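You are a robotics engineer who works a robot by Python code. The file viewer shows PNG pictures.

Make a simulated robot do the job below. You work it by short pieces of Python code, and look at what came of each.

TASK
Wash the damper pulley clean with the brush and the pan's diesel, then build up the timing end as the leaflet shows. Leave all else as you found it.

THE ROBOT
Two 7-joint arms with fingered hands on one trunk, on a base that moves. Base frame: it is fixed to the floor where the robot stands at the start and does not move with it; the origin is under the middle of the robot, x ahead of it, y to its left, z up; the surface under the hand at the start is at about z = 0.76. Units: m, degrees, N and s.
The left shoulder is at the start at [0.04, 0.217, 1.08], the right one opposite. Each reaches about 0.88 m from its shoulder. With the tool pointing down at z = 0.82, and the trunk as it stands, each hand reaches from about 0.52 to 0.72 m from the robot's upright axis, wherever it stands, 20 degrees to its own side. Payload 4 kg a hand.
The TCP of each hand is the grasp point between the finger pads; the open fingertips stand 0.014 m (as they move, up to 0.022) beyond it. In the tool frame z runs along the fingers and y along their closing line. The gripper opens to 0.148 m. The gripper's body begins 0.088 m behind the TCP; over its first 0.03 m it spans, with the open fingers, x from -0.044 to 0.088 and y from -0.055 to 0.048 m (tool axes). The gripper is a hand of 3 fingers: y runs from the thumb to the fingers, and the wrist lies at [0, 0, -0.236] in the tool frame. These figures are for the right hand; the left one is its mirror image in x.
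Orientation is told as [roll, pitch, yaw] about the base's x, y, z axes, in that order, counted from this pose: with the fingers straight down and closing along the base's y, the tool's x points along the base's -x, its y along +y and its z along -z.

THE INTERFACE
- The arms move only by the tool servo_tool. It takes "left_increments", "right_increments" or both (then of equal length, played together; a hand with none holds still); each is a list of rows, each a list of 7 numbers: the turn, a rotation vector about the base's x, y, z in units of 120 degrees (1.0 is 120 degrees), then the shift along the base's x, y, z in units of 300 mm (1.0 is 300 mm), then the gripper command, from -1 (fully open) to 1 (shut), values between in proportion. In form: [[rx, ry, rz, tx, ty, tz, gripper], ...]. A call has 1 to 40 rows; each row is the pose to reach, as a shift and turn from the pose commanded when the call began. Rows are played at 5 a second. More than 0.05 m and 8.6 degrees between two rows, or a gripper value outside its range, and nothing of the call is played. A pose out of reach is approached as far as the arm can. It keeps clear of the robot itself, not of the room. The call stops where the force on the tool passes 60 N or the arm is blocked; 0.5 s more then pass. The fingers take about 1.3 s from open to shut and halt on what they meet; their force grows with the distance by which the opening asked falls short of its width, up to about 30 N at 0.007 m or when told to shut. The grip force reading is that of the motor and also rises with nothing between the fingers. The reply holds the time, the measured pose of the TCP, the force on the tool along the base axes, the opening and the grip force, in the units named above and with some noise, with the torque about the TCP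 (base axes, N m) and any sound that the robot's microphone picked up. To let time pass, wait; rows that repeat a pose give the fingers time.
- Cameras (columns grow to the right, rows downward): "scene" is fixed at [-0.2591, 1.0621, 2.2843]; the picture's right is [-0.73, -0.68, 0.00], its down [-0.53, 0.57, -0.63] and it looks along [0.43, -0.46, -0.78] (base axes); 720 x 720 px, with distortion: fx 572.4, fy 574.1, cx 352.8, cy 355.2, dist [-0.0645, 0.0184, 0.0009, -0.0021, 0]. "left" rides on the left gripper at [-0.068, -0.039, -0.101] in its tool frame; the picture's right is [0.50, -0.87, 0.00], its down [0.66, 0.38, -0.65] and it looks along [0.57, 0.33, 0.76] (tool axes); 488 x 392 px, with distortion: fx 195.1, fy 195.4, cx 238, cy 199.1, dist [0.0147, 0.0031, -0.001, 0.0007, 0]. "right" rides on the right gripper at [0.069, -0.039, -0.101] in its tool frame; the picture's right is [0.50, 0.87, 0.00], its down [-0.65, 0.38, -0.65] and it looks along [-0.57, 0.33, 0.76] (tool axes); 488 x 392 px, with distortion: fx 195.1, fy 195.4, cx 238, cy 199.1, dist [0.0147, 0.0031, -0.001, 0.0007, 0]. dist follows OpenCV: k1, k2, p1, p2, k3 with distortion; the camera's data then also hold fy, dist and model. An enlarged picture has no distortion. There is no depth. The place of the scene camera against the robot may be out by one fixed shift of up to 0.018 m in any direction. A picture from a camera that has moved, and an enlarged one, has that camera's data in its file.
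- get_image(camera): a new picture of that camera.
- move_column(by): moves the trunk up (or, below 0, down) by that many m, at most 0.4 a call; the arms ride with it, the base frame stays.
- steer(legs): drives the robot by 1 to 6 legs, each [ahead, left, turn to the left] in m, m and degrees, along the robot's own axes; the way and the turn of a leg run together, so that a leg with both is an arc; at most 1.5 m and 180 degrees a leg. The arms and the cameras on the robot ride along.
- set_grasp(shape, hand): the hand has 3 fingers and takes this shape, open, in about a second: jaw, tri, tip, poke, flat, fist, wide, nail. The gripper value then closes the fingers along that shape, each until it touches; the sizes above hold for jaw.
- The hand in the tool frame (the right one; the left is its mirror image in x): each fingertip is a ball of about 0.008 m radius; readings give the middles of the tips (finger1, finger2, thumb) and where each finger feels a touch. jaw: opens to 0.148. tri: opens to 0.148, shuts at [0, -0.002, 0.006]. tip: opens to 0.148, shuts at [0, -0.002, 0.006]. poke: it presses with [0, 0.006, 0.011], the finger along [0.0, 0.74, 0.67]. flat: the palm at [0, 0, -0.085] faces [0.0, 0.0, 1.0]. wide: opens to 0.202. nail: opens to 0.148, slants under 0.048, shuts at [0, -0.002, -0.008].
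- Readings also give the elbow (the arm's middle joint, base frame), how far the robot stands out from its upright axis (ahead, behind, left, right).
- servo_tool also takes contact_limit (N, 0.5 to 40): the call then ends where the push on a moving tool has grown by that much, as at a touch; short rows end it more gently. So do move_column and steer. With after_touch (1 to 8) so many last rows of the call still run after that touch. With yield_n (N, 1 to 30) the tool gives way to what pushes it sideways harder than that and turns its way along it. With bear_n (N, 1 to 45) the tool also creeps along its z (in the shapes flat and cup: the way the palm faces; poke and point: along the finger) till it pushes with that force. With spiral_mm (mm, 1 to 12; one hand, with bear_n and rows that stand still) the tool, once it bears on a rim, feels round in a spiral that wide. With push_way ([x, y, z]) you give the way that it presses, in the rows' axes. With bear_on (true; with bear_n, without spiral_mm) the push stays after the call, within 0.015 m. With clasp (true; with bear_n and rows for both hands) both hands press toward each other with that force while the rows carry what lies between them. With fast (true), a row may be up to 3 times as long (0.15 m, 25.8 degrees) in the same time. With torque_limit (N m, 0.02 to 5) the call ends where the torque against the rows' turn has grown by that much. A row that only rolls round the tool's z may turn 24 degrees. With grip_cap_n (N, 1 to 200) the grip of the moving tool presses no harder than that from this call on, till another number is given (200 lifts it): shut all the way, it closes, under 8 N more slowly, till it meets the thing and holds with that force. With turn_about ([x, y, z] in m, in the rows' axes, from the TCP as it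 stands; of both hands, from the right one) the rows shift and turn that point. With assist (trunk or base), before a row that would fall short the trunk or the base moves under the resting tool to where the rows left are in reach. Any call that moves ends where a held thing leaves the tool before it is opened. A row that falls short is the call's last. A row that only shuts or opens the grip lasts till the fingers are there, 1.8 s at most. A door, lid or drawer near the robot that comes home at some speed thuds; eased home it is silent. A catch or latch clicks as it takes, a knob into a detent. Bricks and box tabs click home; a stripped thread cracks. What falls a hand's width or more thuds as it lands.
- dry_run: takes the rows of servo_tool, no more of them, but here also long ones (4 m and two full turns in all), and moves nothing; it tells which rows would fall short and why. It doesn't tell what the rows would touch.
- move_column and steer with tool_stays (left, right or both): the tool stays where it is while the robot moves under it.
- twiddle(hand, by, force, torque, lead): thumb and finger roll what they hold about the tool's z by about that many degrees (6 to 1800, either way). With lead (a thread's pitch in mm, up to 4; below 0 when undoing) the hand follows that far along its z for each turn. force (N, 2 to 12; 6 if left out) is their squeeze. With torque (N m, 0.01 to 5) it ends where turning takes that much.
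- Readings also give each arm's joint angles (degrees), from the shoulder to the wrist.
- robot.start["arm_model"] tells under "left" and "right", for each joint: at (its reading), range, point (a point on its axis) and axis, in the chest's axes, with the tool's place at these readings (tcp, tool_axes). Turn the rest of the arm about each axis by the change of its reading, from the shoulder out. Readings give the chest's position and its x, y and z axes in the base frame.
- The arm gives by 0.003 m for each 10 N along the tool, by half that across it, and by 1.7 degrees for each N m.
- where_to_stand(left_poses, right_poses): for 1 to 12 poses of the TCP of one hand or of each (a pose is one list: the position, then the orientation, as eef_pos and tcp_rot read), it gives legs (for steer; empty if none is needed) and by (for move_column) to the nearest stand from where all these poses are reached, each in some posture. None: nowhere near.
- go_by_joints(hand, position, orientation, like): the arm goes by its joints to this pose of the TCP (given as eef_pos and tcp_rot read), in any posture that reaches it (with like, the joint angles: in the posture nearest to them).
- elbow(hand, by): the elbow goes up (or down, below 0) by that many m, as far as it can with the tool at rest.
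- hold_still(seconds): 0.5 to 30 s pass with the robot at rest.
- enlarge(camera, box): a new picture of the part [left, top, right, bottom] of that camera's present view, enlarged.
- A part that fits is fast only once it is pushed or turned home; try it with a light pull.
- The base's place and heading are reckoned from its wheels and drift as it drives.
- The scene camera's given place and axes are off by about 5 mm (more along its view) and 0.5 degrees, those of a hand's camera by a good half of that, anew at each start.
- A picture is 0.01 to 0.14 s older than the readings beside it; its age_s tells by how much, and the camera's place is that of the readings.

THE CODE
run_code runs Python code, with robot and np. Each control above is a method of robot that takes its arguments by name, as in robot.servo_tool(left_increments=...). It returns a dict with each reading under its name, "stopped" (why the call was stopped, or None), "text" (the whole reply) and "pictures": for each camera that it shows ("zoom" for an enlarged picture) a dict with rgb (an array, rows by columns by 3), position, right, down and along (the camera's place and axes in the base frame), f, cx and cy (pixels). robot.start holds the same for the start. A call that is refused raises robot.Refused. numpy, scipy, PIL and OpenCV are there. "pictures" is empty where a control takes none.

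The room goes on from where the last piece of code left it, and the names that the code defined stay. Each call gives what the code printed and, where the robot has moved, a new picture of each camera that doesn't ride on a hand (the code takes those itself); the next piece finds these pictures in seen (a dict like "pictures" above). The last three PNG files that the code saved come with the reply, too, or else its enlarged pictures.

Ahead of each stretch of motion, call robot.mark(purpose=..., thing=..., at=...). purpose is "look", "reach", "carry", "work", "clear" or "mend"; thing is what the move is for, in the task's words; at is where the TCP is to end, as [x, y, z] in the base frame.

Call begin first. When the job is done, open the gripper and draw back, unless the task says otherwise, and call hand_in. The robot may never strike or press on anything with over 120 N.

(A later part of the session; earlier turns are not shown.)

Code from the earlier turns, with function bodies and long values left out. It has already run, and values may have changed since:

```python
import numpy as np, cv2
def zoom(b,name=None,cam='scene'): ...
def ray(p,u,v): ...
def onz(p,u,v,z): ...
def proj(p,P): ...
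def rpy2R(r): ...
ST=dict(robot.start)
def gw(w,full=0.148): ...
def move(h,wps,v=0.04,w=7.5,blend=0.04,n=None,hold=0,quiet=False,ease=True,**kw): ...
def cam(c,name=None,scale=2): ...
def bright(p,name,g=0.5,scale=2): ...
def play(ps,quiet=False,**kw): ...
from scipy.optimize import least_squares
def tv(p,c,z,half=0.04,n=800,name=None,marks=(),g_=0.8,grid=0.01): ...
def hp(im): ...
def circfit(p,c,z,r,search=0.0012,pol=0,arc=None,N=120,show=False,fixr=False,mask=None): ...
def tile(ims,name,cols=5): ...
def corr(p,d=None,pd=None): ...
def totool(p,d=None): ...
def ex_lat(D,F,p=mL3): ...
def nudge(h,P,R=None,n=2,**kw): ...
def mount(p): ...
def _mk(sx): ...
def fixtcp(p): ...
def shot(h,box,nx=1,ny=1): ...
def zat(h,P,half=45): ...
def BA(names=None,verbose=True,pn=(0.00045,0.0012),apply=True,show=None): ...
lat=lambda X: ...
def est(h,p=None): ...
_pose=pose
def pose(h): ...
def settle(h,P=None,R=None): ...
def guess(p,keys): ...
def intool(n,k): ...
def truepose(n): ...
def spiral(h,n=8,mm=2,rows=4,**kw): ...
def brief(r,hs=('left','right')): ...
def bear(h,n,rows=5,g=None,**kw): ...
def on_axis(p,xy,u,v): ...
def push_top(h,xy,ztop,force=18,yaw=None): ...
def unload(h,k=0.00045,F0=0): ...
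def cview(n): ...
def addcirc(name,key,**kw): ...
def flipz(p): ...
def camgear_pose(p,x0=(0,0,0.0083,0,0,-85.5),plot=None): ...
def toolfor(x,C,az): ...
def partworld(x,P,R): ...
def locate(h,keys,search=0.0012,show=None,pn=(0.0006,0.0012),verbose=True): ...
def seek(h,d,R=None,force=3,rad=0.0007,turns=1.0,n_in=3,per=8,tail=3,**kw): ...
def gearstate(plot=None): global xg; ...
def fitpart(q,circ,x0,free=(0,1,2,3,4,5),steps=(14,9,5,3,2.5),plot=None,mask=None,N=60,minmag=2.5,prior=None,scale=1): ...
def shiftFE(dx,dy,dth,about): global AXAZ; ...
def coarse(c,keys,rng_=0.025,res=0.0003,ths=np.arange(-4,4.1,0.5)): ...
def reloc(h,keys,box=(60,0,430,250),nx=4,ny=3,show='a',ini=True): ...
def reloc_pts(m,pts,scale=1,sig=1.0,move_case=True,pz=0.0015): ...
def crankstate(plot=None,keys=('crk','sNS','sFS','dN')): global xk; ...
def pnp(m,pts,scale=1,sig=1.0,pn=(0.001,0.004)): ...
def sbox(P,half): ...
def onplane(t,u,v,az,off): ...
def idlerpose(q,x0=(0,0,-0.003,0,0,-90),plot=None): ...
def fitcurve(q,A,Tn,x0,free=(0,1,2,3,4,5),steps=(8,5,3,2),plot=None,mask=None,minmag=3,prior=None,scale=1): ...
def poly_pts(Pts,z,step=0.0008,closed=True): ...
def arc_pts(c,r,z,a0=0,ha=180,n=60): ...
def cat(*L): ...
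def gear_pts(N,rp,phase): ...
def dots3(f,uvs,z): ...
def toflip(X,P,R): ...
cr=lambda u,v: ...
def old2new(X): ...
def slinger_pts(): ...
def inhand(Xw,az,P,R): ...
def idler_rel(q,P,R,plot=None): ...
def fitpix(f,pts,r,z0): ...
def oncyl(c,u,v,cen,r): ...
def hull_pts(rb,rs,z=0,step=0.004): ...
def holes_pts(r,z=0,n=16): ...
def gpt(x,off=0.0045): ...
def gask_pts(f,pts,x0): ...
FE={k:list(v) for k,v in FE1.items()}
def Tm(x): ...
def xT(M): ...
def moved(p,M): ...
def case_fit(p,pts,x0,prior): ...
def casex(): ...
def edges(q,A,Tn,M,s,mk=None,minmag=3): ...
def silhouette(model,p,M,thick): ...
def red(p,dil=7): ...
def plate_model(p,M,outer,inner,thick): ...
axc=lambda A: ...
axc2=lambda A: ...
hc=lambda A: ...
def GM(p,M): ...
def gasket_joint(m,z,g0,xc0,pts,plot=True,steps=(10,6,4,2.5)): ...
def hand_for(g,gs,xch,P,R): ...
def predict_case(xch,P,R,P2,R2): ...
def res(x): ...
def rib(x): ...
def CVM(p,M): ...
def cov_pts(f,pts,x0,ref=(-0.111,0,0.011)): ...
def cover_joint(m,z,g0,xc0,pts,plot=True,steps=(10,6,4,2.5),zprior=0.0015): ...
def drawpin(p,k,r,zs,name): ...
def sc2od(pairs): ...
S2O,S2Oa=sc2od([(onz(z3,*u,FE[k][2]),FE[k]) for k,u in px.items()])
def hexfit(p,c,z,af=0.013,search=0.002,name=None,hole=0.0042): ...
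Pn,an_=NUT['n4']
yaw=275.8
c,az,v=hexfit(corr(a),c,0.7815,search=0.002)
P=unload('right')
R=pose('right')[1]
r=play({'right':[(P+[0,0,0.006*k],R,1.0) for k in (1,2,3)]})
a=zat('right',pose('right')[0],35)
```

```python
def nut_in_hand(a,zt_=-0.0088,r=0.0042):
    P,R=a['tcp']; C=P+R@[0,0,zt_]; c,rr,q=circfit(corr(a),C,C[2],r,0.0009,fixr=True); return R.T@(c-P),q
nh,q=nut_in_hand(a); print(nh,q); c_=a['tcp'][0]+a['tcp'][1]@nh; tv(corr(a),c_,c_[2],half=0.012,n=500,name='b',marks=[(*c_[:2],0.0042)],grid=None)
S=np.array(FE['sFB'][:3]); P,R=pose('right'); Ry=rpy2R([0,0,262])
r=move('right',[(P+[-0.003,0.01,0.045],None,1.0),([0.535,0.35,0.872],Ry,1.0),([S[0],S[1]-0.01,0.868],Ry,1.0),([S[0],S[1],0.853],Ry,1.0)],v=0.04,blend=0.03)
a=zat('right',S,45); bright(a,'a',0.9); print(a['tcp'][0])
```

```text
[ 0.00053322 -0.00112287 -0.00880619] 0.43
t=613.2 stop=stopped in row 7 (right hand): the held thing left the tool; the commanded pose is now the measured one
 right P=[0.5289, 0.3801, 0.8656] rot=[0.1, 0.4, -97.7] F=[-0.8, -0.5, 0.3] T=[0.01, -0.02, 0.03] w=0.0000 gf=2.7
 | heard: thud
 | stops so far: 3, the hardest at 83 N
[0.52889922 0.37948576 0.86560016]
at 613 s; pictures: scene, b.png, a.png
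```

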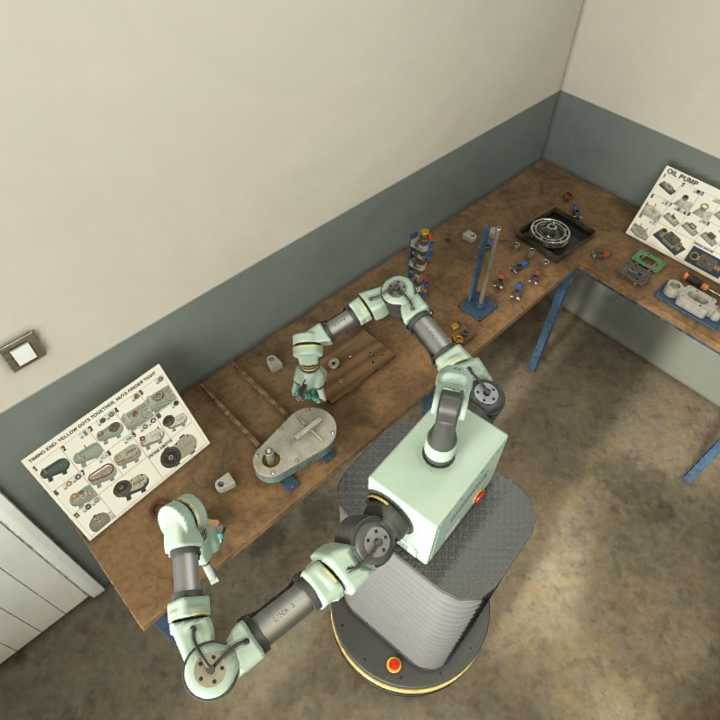

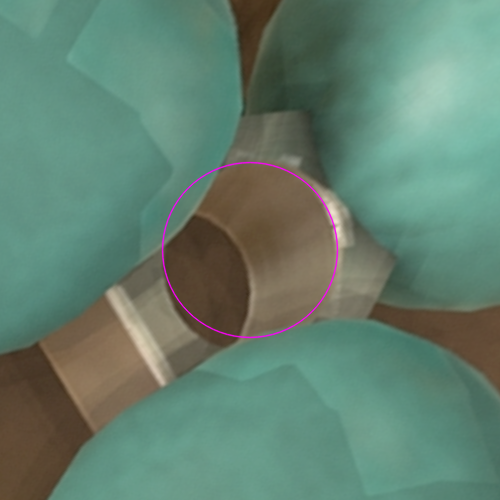

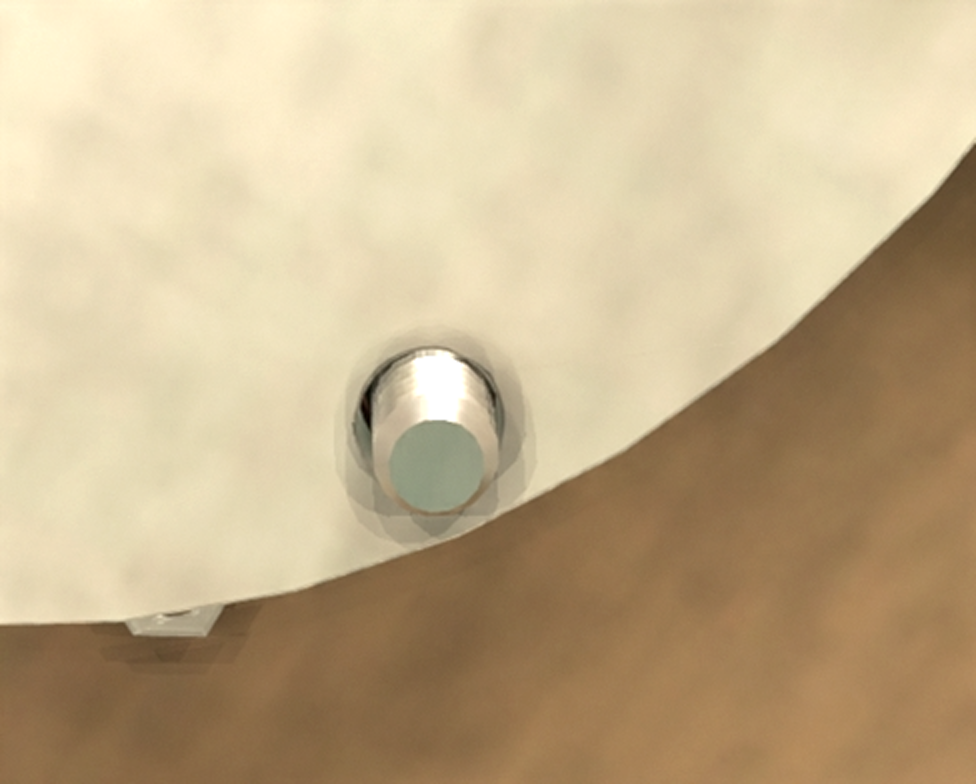

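```python
z3=zoom([270,350,360,440],'cs'); q=cam('right'); bright(q,'r',0.9)
print(r['text'])
```

```text
t: 613.2
left_eef_pos: [0.357, 0.9321, 0.982]
left_tcp_rot: [0.0, -0.2, 8.8]
left_ft_force: [0.3, -0.6, 0.0]
left_ft_torque: [0.0, 0.0, 0.02]
left_gripper_width: 0.0475
left_gripper_force: 0.1
left_shape: nail
left_fingertips: [[-0.0267, 0.0156, -0.0072], [0.0259, 0.0155, -0.008], [0.0003, -0.0306, -0.0076]]
left_joint angles: [126.3, 86.1, -114.0, 124.0, -123.7, 122.2, -84.0]
left_elbow: [0.1196, 1.0818, 1.1712]
right_eef_pos: [0.5289, 0.3801, 0.8656]
right_tcp_rot: [0.1, 0.4, -97.7]
right_ft_force: [-0.8, -0.5, 0.3]
right_ft_torque: [0.01, -0.02, 0.03]
right_gripper_width: 0.0
right_gripper_force: 2.7
right_shape: nail
right_fingertips: [[0.0072, 0.004, -0.0072], [-0.0068, 0.0037, -0.0082], [-0.0001, -0.0083, -0.0069]]
right_joint angles: [98.8, 25.3, -112.3, 95.4, -107.6, 83.5, -130.2]
right_elbow: [0.3933, 0.1458, 1.1915]
right joints allow a turn about the tool's z of: [330.0, -40.0]
trunk travel left (down, up): [-0.322, 0.184]
robot x, y, heading: [0.0194, 0.5036, -1.3]
stands out: [0.574, 0.276, 0.648, 0.421]
chest position: [0.022, 0.506, 1.1504]
chest axes: [[0.9997, -0.0227, -0.0037], [0.0227, 0.9997, -0.0005], [0.0037, 0.0004, 1.0]]
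heard: thud
stops so far: 3, the hardest at 83 N
stopped in row 7 (right hand): the held thing left the tool; the commanded pose is now the measured one
at 613 s; pictures: cs.png, r.png
```

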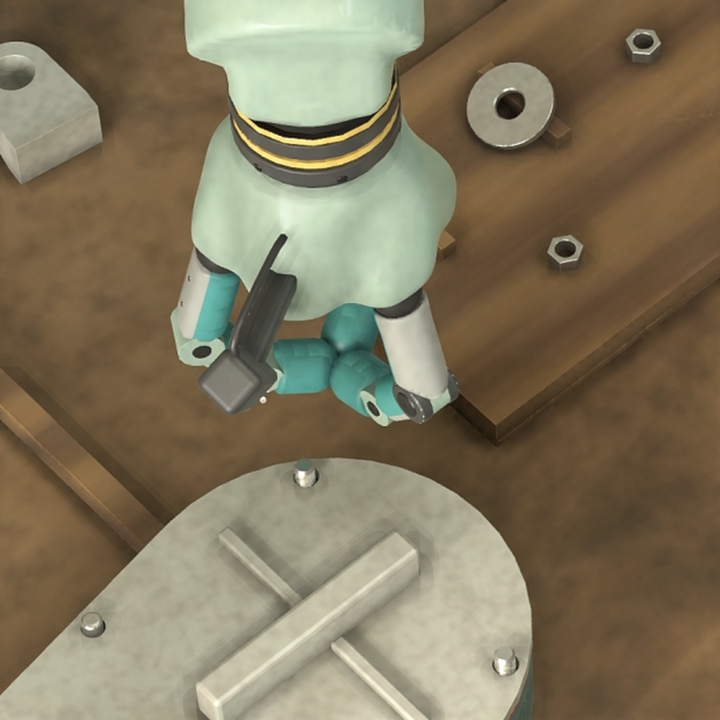

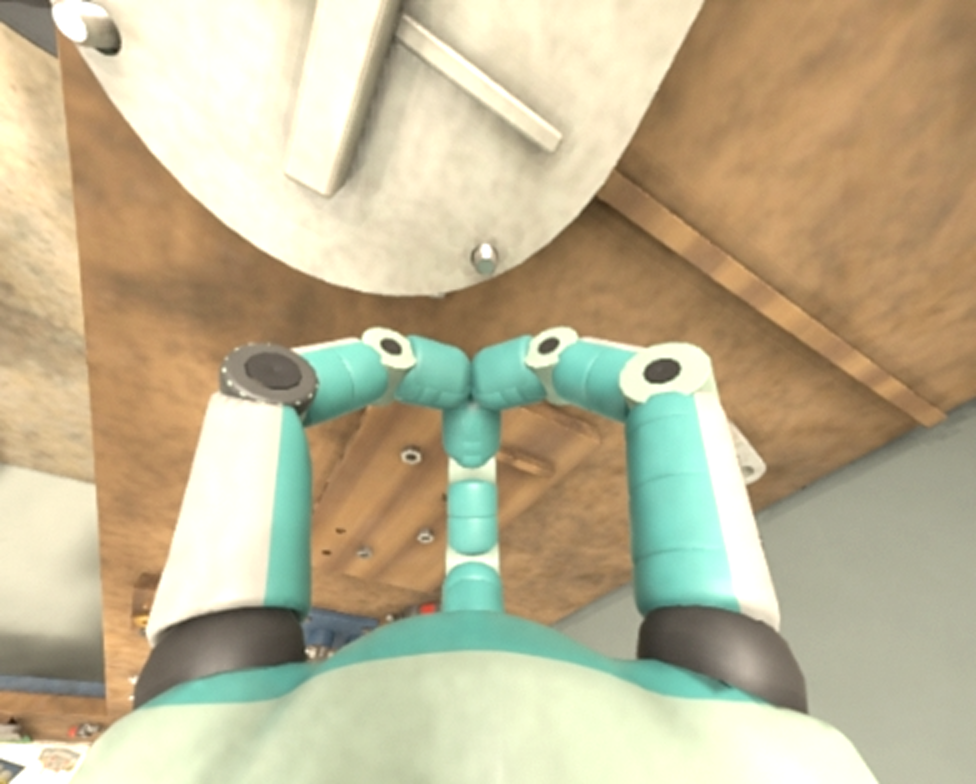

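```python
c=corr(a)
for z in (0.7665,0.767):
    print(onz(c,175/2,622/2,z), onz(c,133/2,634/2,z),onz(c,207/2,637/2,z))
print(FE['sFB'],onz(c,437/2,466/2,0.8436))
N=onz(c,178/2,610/2,0.767); big=np.array(FE['cam'][:2]); print(N,np.linalg.norm(N[:2]-big))
E=[onz(c,u/2,v/2,0.8342) for u,v in [(0,625),(297,592),(625,452),(778,342),(930,198)]]; print([round(np.linalg.norm(e[:2]-big),4) for e in E])
b=zat('right',N,16); bright(b,'b',0.8)
```

```text
[0.51666667 0.35549818 0.7665    ] [0.51304512 0.35257165 0.7665    ] [0.52029366 0.3551624  0.7665    ]
[0.51662247 0.35574084 0.767     ] [0.51300974 0.35282145 0.767     ] [0.52024062 0.35540588 0.767     ]
[np.float64(0.5220995421664525), np.float64(0.41236660180801027), np.float64(0.8436051055404342), np.float64(0.0030136886755661773)] [0.52149971 0.40881866 0.8436    ]
[0.516484   0.35711959 0.767     ] 0.11192847261738867
[np.float64(0.0811), np.float64(0.0806), np.float64(0.0794), np.float64(0.0787), np.float64(0.0779)]
at 613 s; pictures: b.png
```

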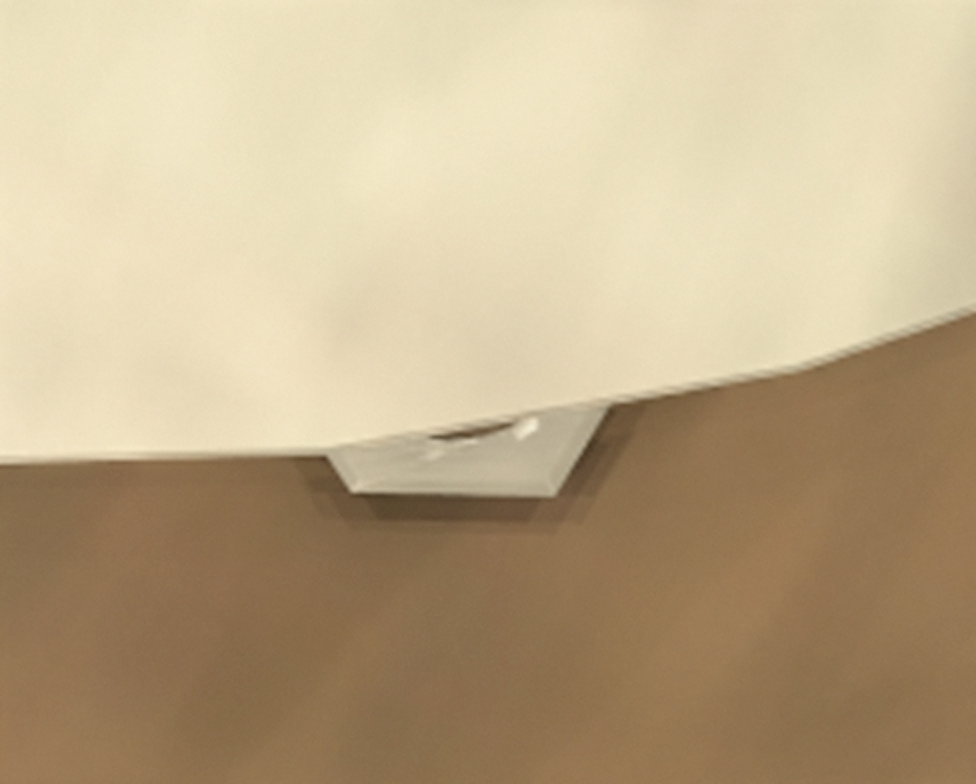

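```python
qq=fixtcp(dict(q,hand='right',tcp=_pose('right'))); cq=corr(qq); P,R=qq['tcp']
def onfinger(u,v,azt,off):
    o,d=ray(cq,u/2,v/2); o=R.T@(o-P); d=R.T@d; e=np.array([np.cos(azt),np.sin(azt),0]); n=np.array([-e[1],e[0],0]); n=n*np.sign(n@o)
    X=o+d*(off-o@n)/(d@n); return round(X@e,4),round(X[2],4)
for off in (0.008,0.011):
    print(off,'finger1 DIP',onfinger(555,345,np.radians(30),off),'PIP',onfinger(662,370,np.radians(30),off),' thumb DIP',onfinger(390,345,np.radians(-90),off),'PIP',onfinger(268,370,np.radians(-90),off),'PIP rim',onfinger(222,370,np.radians(-90),off),onfinger(268,343,np.radians(-90),off))
for u in [(497,428),(455,398),(718,255),(402,80),(445,235)]: print(S2O(onz(z3,*u,0.7765)).round(4))
```

```text
0.008 finger1 DIP (np.float64(0.031), np.float64(-0.0142)) PIP (np.float64(0.051), np.float64(-0.0391))  thumb DIP (np.float64(0.031), np.float64(-0.0141)) PIP (np.float64(0.0531), np.float64(-0.0405)) PIP rim (np.float64(0.0598), np.float64(-0.045)) (np.float64(0.0561), np.float64(-0.0327))
0.011 finger1 DIP (np.float64(0.0315), np.float64(-0.0185)) PIP (np.float64(0.0506), np.float64(-0.0423))  thumb DIP (np.float64(0.0314), np.float64(-0.0185)) PIP (np.float64(0.0525), np.float64(-0.0436)) PIP rim (np.float64(0.0589), np.float64(-0.0479)) (np.float64(0.0554), np.float64(-0.0361))
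[0.5075 0.3183 0.7765]
[0.5299 0.3176 0.7765]
[0.4911 0.1965 0.7765]
[0.652  0.207  0.7765]
[0.5853 0.2581 0.7765]
at 613 s; pictures: none, as the robot has not moved
```

```python
N=np.array([0.5152,0.3615,0.767]); yaw=143
robot.mark(purpose='mend',thing='small nut (fell on the bench)',at=[0.515,0.361,0.759])
r=move('right',[([0.522,0.365,0.862],[0,0,200],gw(0.01)),([0.5165,0.358,0.845],[0,0,yaw],gw(0.019)),([0.5165,0.358,0.825],[0,0,yaw],gw(0.019))],w=8.3)
print(r['right_joint angles'],r['right_fingertips'])
q=fixtcp(dict(cam('right'),hand='right',tcp=_pose('right'))); bright(q,'r',0.9)
a=zat('right',N,30); c,az,v=hexfit(corr(a),N,0.765,search=0.004,name='hx'); print(c,az,a['tcp'][0])
z3=zoom([270,350,360,440],'cs')
```

```text
t=617.9 stop=None
 right P=[0.5183, 0.3563, 0.8253] rot=[0.2, -0.4, 143.1] F=[-0.2, 0.7, 0.0] T=[0.02, 0.01, -0.02] w=0.0171 gf=0.0
 | stops so far: 3, the hardest at 83 N
[87.3, 30.5, -102.4, 97.4, -121.0, 91.4, -14.0] [[0.0149, 0.0081, -0.0071], [-0.0154, 0.009, -0.0075], [0.0001, -0.0175, -0.0083]]
[0.51586099 0.36481258 0.765     ] 50.67573096763531 [0.51794459 0.35639946 0.82576799]
at 618 s; pictures: scene, r.png, hx.png, cs.png
```

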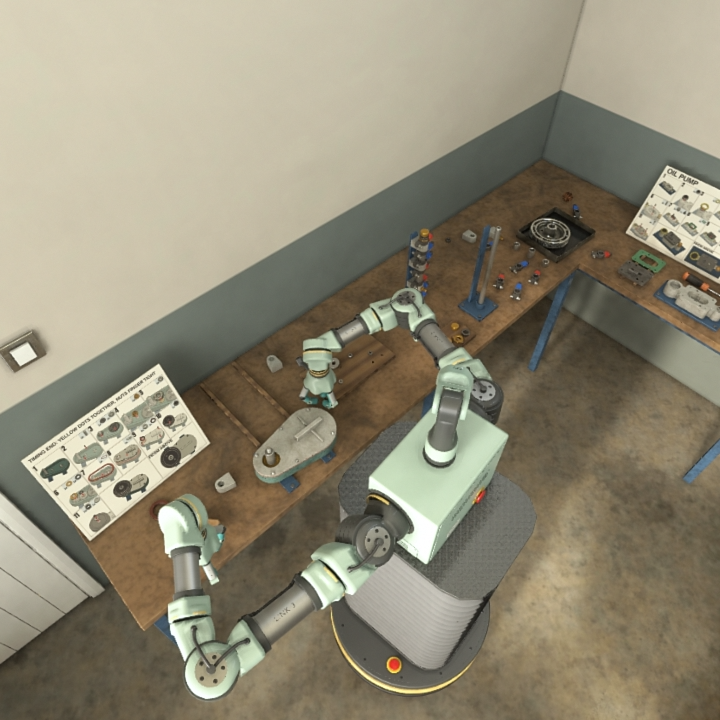

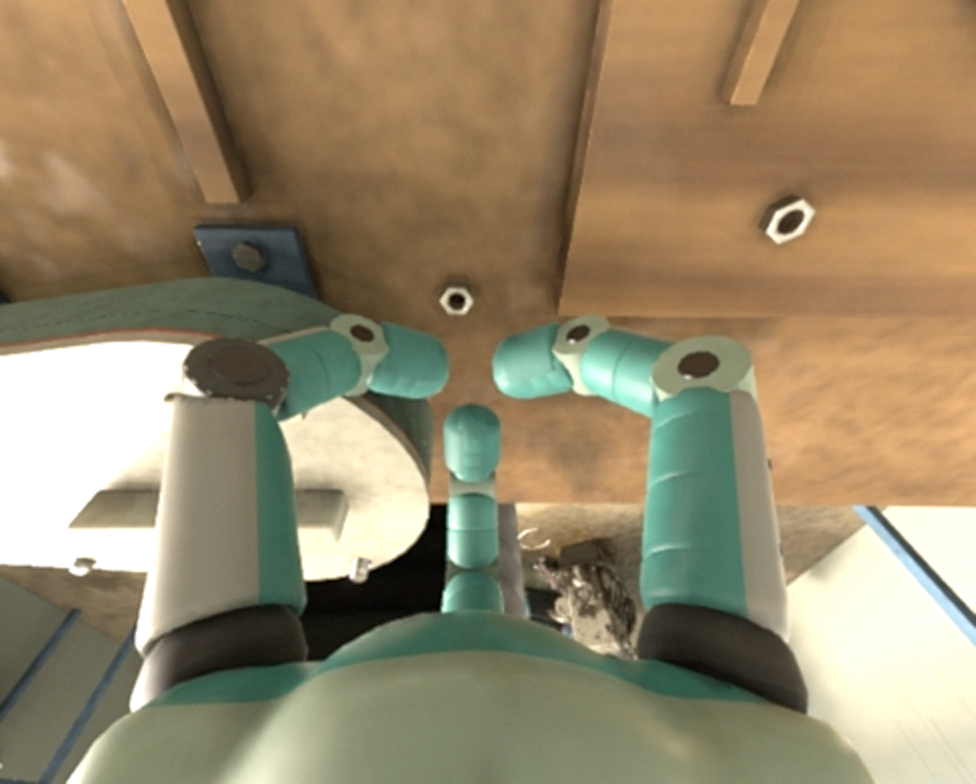

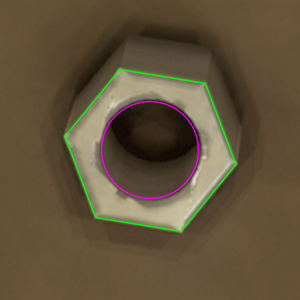

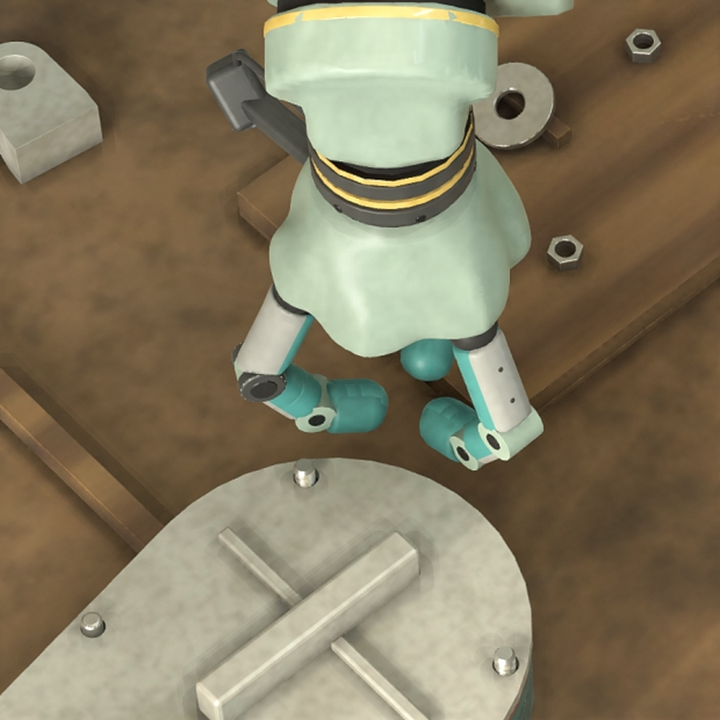

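```python
cq=corr(q); dz=-0.002
print('tray edge',[onz(cq,u/2,v/2,0.7765+dz).round(4) for u,v in [(559,315),(575,215),(607,5)]])
print('cover edge',[onz(cq,u/2,v/2,0.8342+dz).round(4) for u,v in [(2,355),(130,340),(340,397),(395,440),(425,490),(428,520),(400,557)]])
print('sNB',onz(cq,361/2,575/2,0.8436+dz))
Ec=np.array([onz(cq,u/2,v/2,0.8342+dz)[:2] for u,v in [(130,340),(340,397),(395,440),(425,490),(428,520),(400,557),(310,580)]])
s=least_squares(lambda x:np.linalg.norm(Ec-x[:2],axis=1)-x[2],[0.47,0.46,0.077]); print(s.x,s.fun.round(4)); d=s.x[:2]-c[:2]; print(np.linalg.norm(d),np.degrees(np.arctan2(d[1],d[0])))
tv(cq,c,0.8322,half=0.12,n=900,name='b',marks=[(*s.x,)])
qq=q; P,R=qq['tcp']
for off in (0.009,): print(off,'finger1 DIP',onfinger(578,334,np.radians(30),off),'PIP',onfinger(700,364,np.radians(30),off),' thumb DIP',onfinger(362,334,np.radians(-90),off),'PIP',onfinger(233,368,np.radians(-90),off))
```

```text
tray edge [array([0.5086, 0.3192, 0.7745]), array([0.5502, 0.3141, 0.7745]), array([0.6044, 0.3082, 0.7745])]
cover edge [array([0.548 , 0.4952, 0.8322]), array([0.5488, 0.4544, 0.8322]), array([0.5201, 0.401 , 0.8322]), array([0.4973, 0.3882, 0.8322]), array([0.4654, 0.3835, 0.8322]), array([0.4425, 0.3869, 0.8322]), array([0.4096, 0.4085, 0.8322])]
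sNB [0.41191806 0.42646424 0.8416    ]
[0.46911161 0.46264982 0.07989427] [ 0.0002  0.0001 -0.0003 -0.0007  0.0004  0.0006 -0.0004]
0.10843260423594811 115.53978430390195
0.009 finger1 DIP (np.float64(0.0378), np.float64(-0.0154)) PIP (np.float64(0.0573), np.float64(-0.0426))  thumb DIP (np.float64(0.0389), np.float64(-0.0163)) PIP (np.float64(0.0582), np.float64(-0.0445))
at 618 s; pictures: b.png
```

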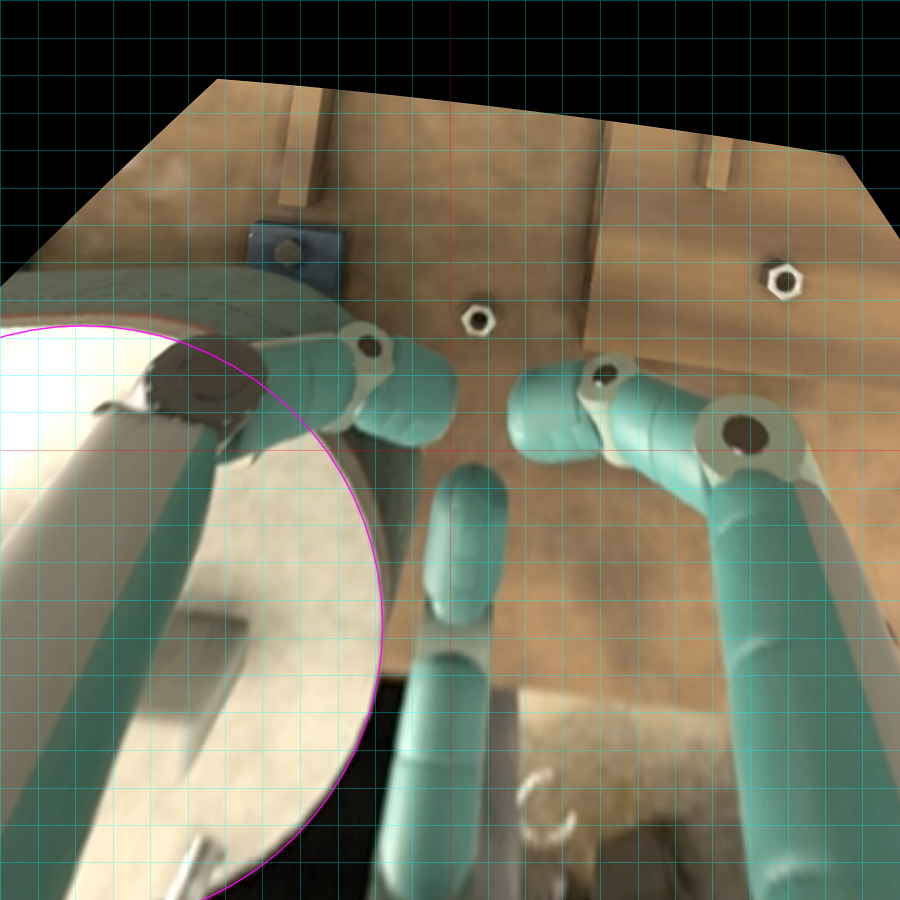

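```python
settle('right',*a['tcp']); yaw=145
r=move('right',[([c[0]+0.0005,c[1]-0.003,0.81],[0,0,yaw],gw(0.020)),([c[0]+0.0003,c[1]-0.0012,0.772],[0,0,yaw],gw(0.020))],v=0.012,contact_limit=4)
print(r.get('right_touch'))
a=zat('right',pose('right')[0],50); bright(a,'a',0.9); c,az,v=hexfit(corr(a),c,0.765,search=0.003,name='hx'); print(c,az,a['tcp'][0])
```

```text
t=620.9 stop=None
 right P=[0.5155, 0.3643, 0.7712] rot=[0.0, 0.1, 144.8] F=[1.4, 0.4, 0.7] T=[-0.01, 0.01, 0.01] w=0.0182 gf=0.1
 | stops so far: 3, the hardest at 83 N
None
[0.51441714 0.36379235 0.765     ] 50.99669003582552 [0.51382253 0.36263138 0.77214046]
at 621 s; pictures: scene, a.png, hx.png
```

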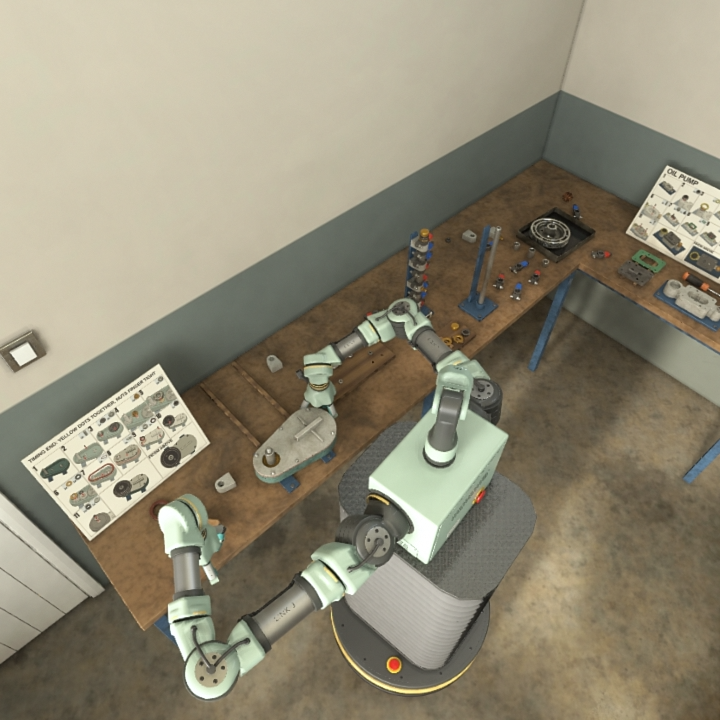

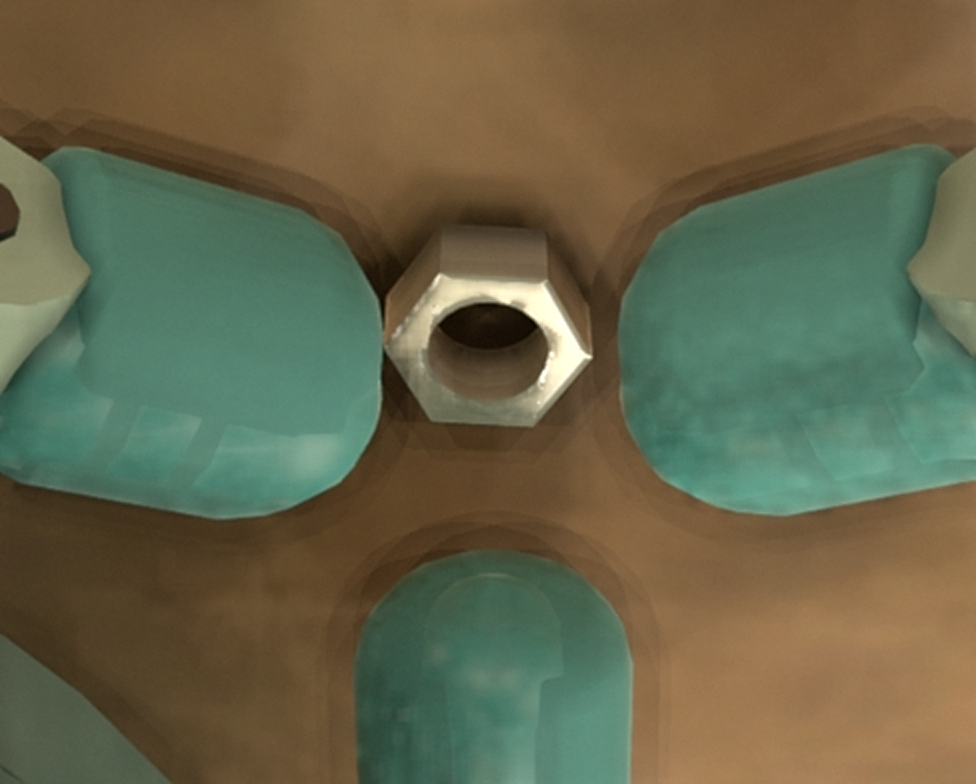

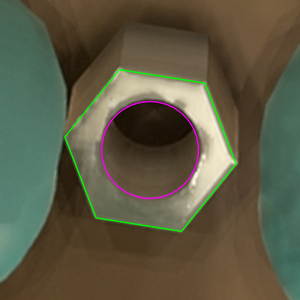

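```python
settle('right',*a['tcp'])
r=move('right',[([c[0],c[1]-0.0003,0.760],[0,0,144],gw(0.019))],v=0.008,contact_limit=4)
r=bear('right',4.5,4); print(r.get('right_touch'),r['right_fingertips'])
def nutpic(h='right',name=None):
    P,R=_pose(h); a=shot(h,[238-25,199.1-45,238+25,199.1-45+40]); 
    if name: bright(a,name,0.8)
    return a
a0=nutpic(name='a')
```

```text
t=622.6 stop=None
 right P=[0.5164, 0.3643, 0.7601] rot=[0.0, 0.2, 144.2] F=[0.4, -0.4, 1.4] T=[0.04, -0.02, 0.02] w=0.0188 gf=0.1
 | stops so far: 3, the hardest at 83 N
t=624.0 stop=None
 right P=[0.5165, 0.3663, 0.7596] rot=[-0.1, 0.2, 144.2] F=[0.1, -0.8, 4.0] T=[0.01, 0.04, -0.02] w=0.0188 gf=0.0
 | right_mean force: [-0.35, -0.36, 3.19]
 | right_touch: [[0.015, 0.0094, -0.0009], [-0.0141, 0.0077, -0.0013], [-0.0007, -0.0175, -0.0005]]
 | stops so far: 3, the hardest at 83 N
[[0.015, 0.0094, -0.0009], [-0.0141, 0.0077, -0.0013], [-0.0007, -0.0175, -0.0005]] [[0.0144, 0.0091, -0.0075], [-0.0151, 0.0087, -0.0075], [-0.0001, -0.0168, -0.0079]]
at 624 s; pictures: scene, a.png
```

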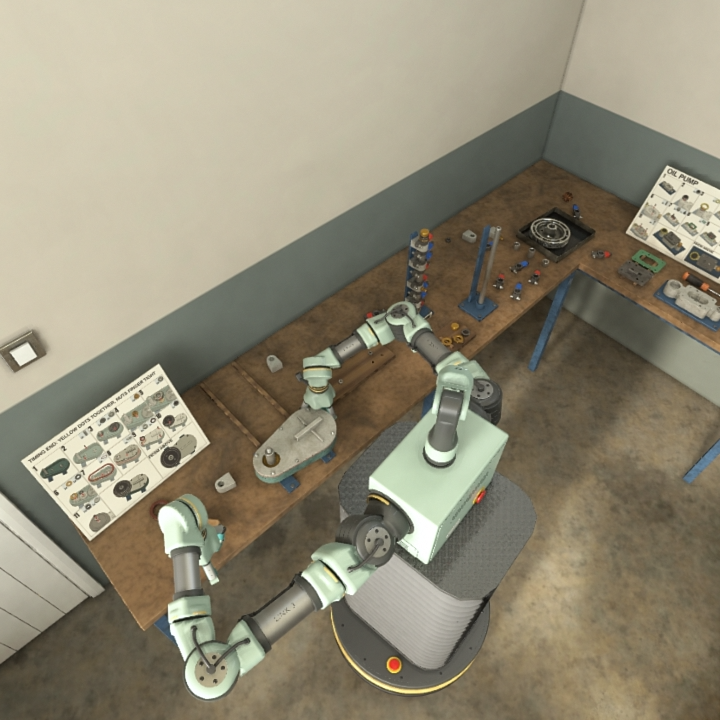

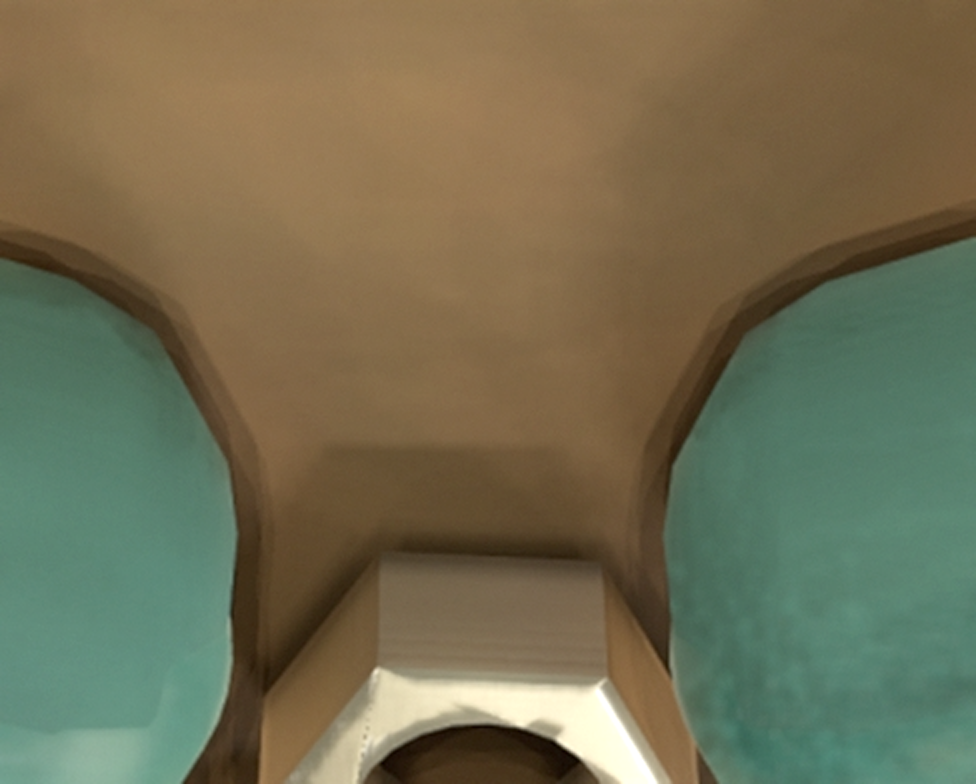

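```python
def nutpic(h='right'): return shot(h,[238-25,199.1-23,238+25,199.1+17])
def nutz(a,h='right'):
    """tool-z of the near flat's lower and upper edge, and the far rim, taking the nut as centred"""
    c=corr(a); P,R=a['tcp']; e=np.array([0.866*(1 if h=='right' else -1),-0.5,0]); zs=np.arange(0.004,-0.014,-0.00005)
    im=cv2.GaussianBlur(np.asarray(a['rgb']).astype(np.float32),(0,0),0.8); t=np.array([-e[1],e[0],0])
    Q=np.array([[P+R@(e*0.0065+t*s+[0,0,z]) for z in zs] for s in (-0.0008,0,0.0008)]); uv=proj(c,Q).astype(np.float32); pr=cv2.remap(im,uv[...,0],uv[...,1],cv2.INTER_LINEAR).mean(0)
    d=np.linalg.norm(pr[4:]-pr[:-4],axis=1); from scipy.signal import find_peaks
    k,_=find_peaks(d,height=8,distance=8); return [(round(zs[i+2]*1e3,2),int(d[i])) for i in k]
ims=[]
def rec():
    a=nutpic(); ims.append(np.asarray(a['rgb'])); print('   edges',nutz(a),'tips z',[t[2] for t in ST['right_fingertips']]); return a
rec()
r=bear('right',3,4,g=1.0,grip_cap_n=2.5); rec()
r=bear('right',14,3); rec()
P=unload('right'); R=pose('right')[1]
r=play({'right':[(P+[0,0,0.003],R,1.0),(P+[0,0,0.006],R,1.0)]}); rec()
tile(ims,'a',2)
```

```text
edges [(np.float64(-0.45), 8), (np.float64(-1.65), 17), (np.float64(-2.35), 11), (np.float64(-7.5), 9), (np.float64(-7.9), 13), (np.float64(-8.55), 56), (np.float64(-10.1), 44), (np.float64(-10.7), 78), (np.float64(-12.05), 8)] tips z [-0.0075, -0.0075, -0.0079]
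t=625.0 stop=None
 right P=[0.5162, 0.3659, 0.7592] rot=[-0.1, 0.2, 144.2] F=[-0.1, -0.7, 2.9] T=[-0.04, 0.04, 0.05] w=0.0124 gf=3.0
 | right_mean force: [-0.59, -0.38, 3.6]
 | right_touch: [[0.0068, 0.0043, -0.004], [-0.0077, 0.0033, -0.0041], [-0.0002, -0.0097, -0.0055]]
 | stops so far: 3, the hardest at 83 N
   edges [(np.float64(-0.4), 19), (np.float64(-1.1), 10), (np.float64(-6.75), 9), (np.float64(-7.5), 62), (np.float64(-9.0), 27), (np.float64(-9.6), 89), (np.float64(-10.0), 36), (np.float64(-13.7), 15)] tips z [-0.0089, -0.0094, -0.0087]
t=625.8 stop=None
 right P=[0.5166, 0.3655, 0.7581] rot=[-0.2, 0.2, 144.2] F=[-1.3, -1.8, 11.6] T=[-0.01, 0.02, 0.03] w=0.0138 gf=2.4
 | right_mean force: [-0.66, -0.57, 7.62]
 | right_touch: [[0.0095, 0.0056, -0.0037], [-0.01, 0.0061, -0.004], [-0.0006, -0.0105, -0.0045]]
 | stops so far: 3, the hardest at 83 N
   edges [(np.float64(-1.65), 18), (np.float64(-2.35), 10), (np.float64(-7.95), 8), (np.float64(-8.65), 46), (np.float64(-10.0), 26), (np.float64(-10.7), 92)] tips z [-0.0101, -0.0106, -0.0103]
t=626.6 stop=None
 right P=[0.5161, 0.3649, 0.7596] rot=[-0.1, 0.1, 144.2] F=[1.3, -0.3, 2.9] T=[-0.02, 0.0, 0.01] w=0.0131 gf=3.1
 | right_touch: [[0.0078, 0.0038, -0.0053], [-0.0068, 0.0044, -0.0069], [0.0002, -0.0083, -0.0058]]
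 | stops so far: 3, the hardest at 83 N
   edges [(np.float64(-1.1), 15), (np.float64(-1.7), 8), (np.float64(-2.25), 8), (np.float64(-7.4), 8), (np.float64(-8.25), 56), (np.float64(-9.7), 22), (np.float64(-10.3), 78)] tips z [-0.0092, -0.0081, -0.0089]
at 627 s; pictures: scene, a.png
```

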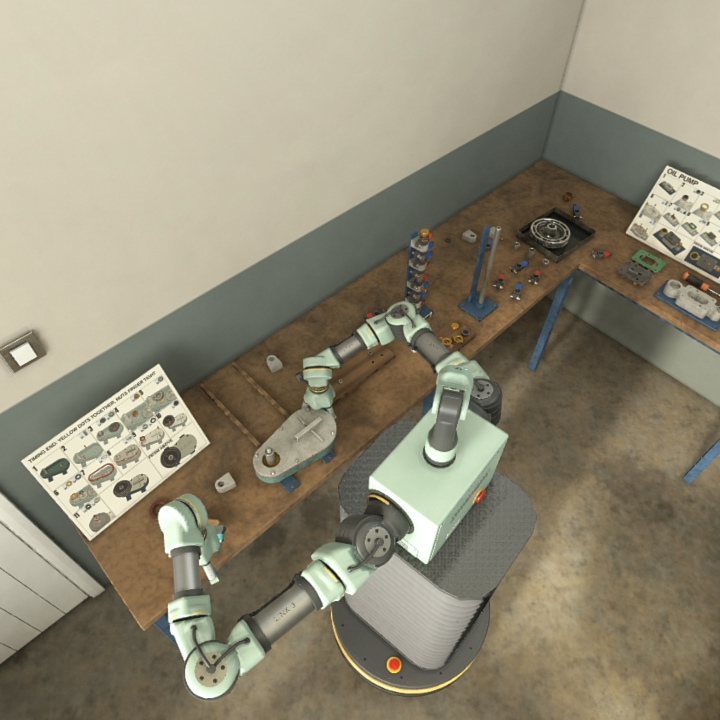

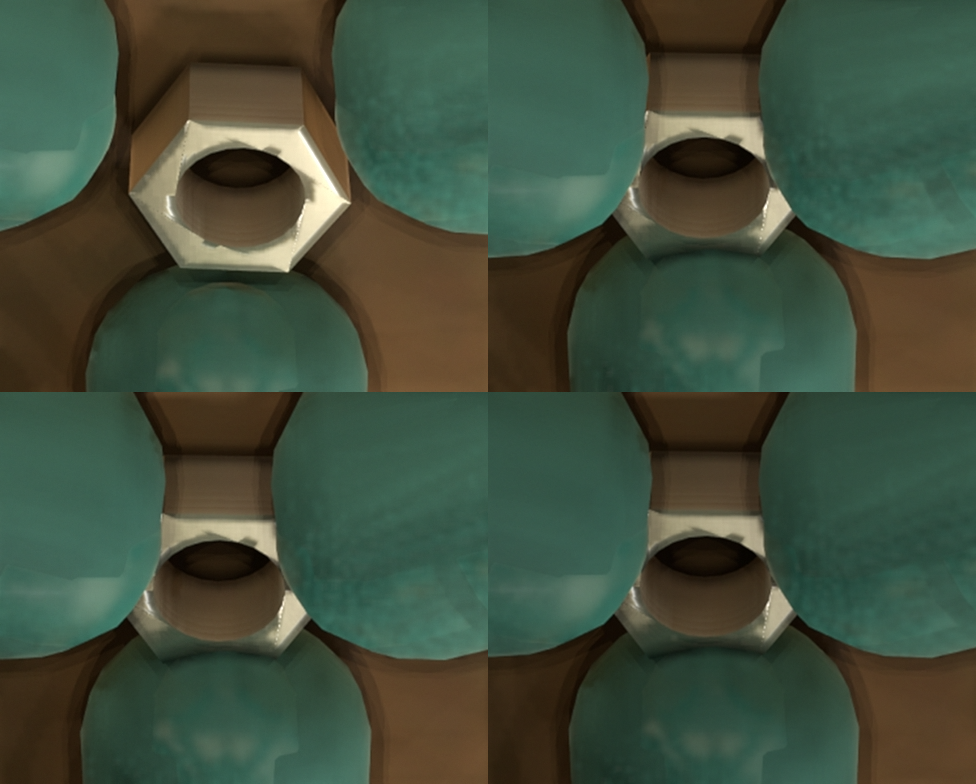

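```python
ims=[]; P,R=pose('right')
r=play({'right':[(P+[0,0,0.005],R,1.0),(P+[0,-0.0005,0.010],R,1.0)]}); rec()
P,R=pose('right')
r=play({'right':[(P+[0,-0.0005,0.005],R,1.0),(P+[0,-0.001,0.011],R,1.0)]}); rec()
tile(ims,'a',2)
```

```text
t=627.4 stop=None
 right P=[0.5164, 0.3647, 0.7673] rot=[-0.1, 0.2, 144.2] F=[-0.4, 0.0, 0.6] T=[0.0, 0.03, -0.06] w=0.0127 gf=2.2
 | right_touch: [[0.0058, 0.0032, -0.0071], [-0.0046, 0.0037, -0.0074], [0.0004, -0.0061, -0.0071]]
 | stops so far: 3, the hardest at 83 N
   edges [(np.float64(1.15), 13), (np.float64(-0.4), 69), (np.float64(-7.5), 62), (np.float64(-9.05), 26), (np.float64(-9.55), 76), (np.float64(-12.3), 13), (np.float64(-13.25), 19), (np.float64(-13.7), 29)] tips z [-0.0081, -0.0081, -0.0089]
t=628.4 stop=None
 right P=[0.5164, 0.3648, 0.7785] rot=[-0.1, 0.1, 144.2] F=[0.3, 0.3, 0.0] T=[0.03, 0.03, -0.02] w=0.0127 gf=2.1
 | right_touch: [[0.0063, 0.0026, -0.0074], [-0.0043, 0.0034, -0.0077], [0.0002, -0.0063, -0.0064]]
 | stops so far: 3, the hardest at 83 N
   edges [(np.float64(1.0), 9), (np.float64(-0.55), 48), (np.float64(-7.25), 8), (np.float64(-7.8), 50), (np.float64(-9.3), 25), (np.float64(-9.9), 70), (np.float64(-13.6), 26)] tips z [-0.0081, -0.0081, -0.0089]
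at 628 s; pictures: scene, a.png
```

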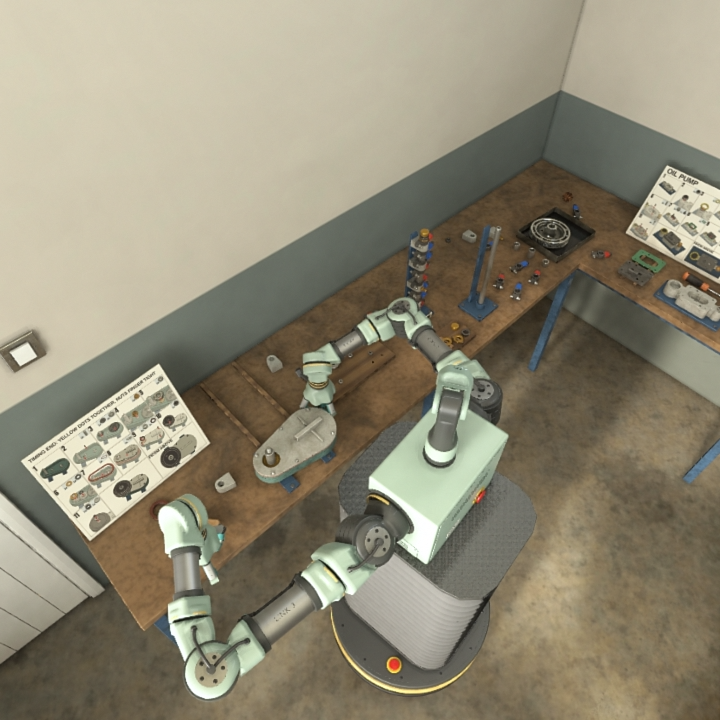

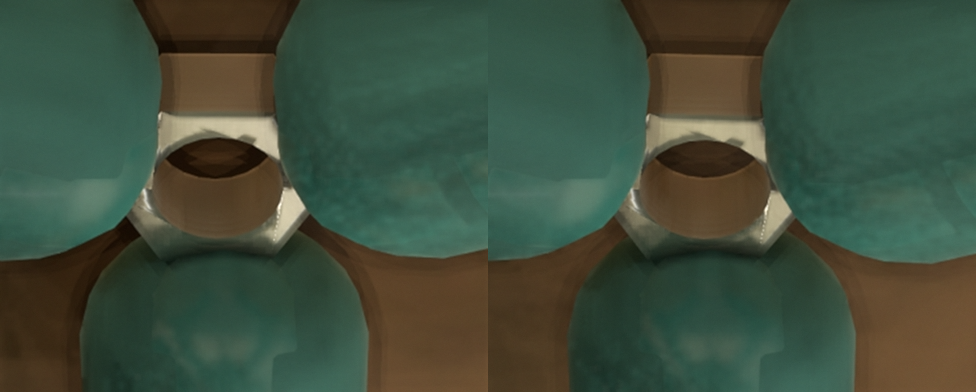

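```python
P,R=pose('right'); S=np.array(FE['sFB'][:3])
robot.mark(purpose='carry',thing='small nut',at=[0.522,0.412,0.842])
r=move('right',[([P[0]+0.001,P[1]-0.003,0.80],R,1.0),([P[0]+0.001,P[1]-0.002,0.862],R,1.0),([S[0],S[1]-0.002,0.862],R,1.0),([S[0],S[1],0.856],R,1.0)],v=0.025,blend=0.02)
ims=[]; rec()
a=zat('right',S+[0,0,0.008],30); bright(a,'a',0.9); print(a['tcp'][0])
```

```text
t=630.5 stop=None
 right P=[0.5229, 0.412, 0.8581] rot=[0.1, 0.2, 144.2] F=[0.7, -0.5, 0.9] T=[0.0, 0.05, -0.01] w=0.0128 gf=2.1
 | right_touch: [[0.0059, 0.0029, -0.007], [-0.0051, 0.0037, -0.007], [0.0004, -0.0072, -0.0069]]
 | stops so far: 3, the hardest at 83 N
   edges [(np.float64(1.35), 14), (np.float64(-0.1), 8), (np.float64(-0.65), 26), (np.float64(-7.1), 18), (np.float64(-7.6), 49), (np.float64(-9.2), 20), (np.float64(-9.6), 27), (np.float64(-10.1), 17), (np.float64(-13.8), 36)] tips z [-0.0081, -0.0081, -0.0089]
[0.52408644 0.41209577 0.85751706]
at 630 s; pictures: scene, a.png
```

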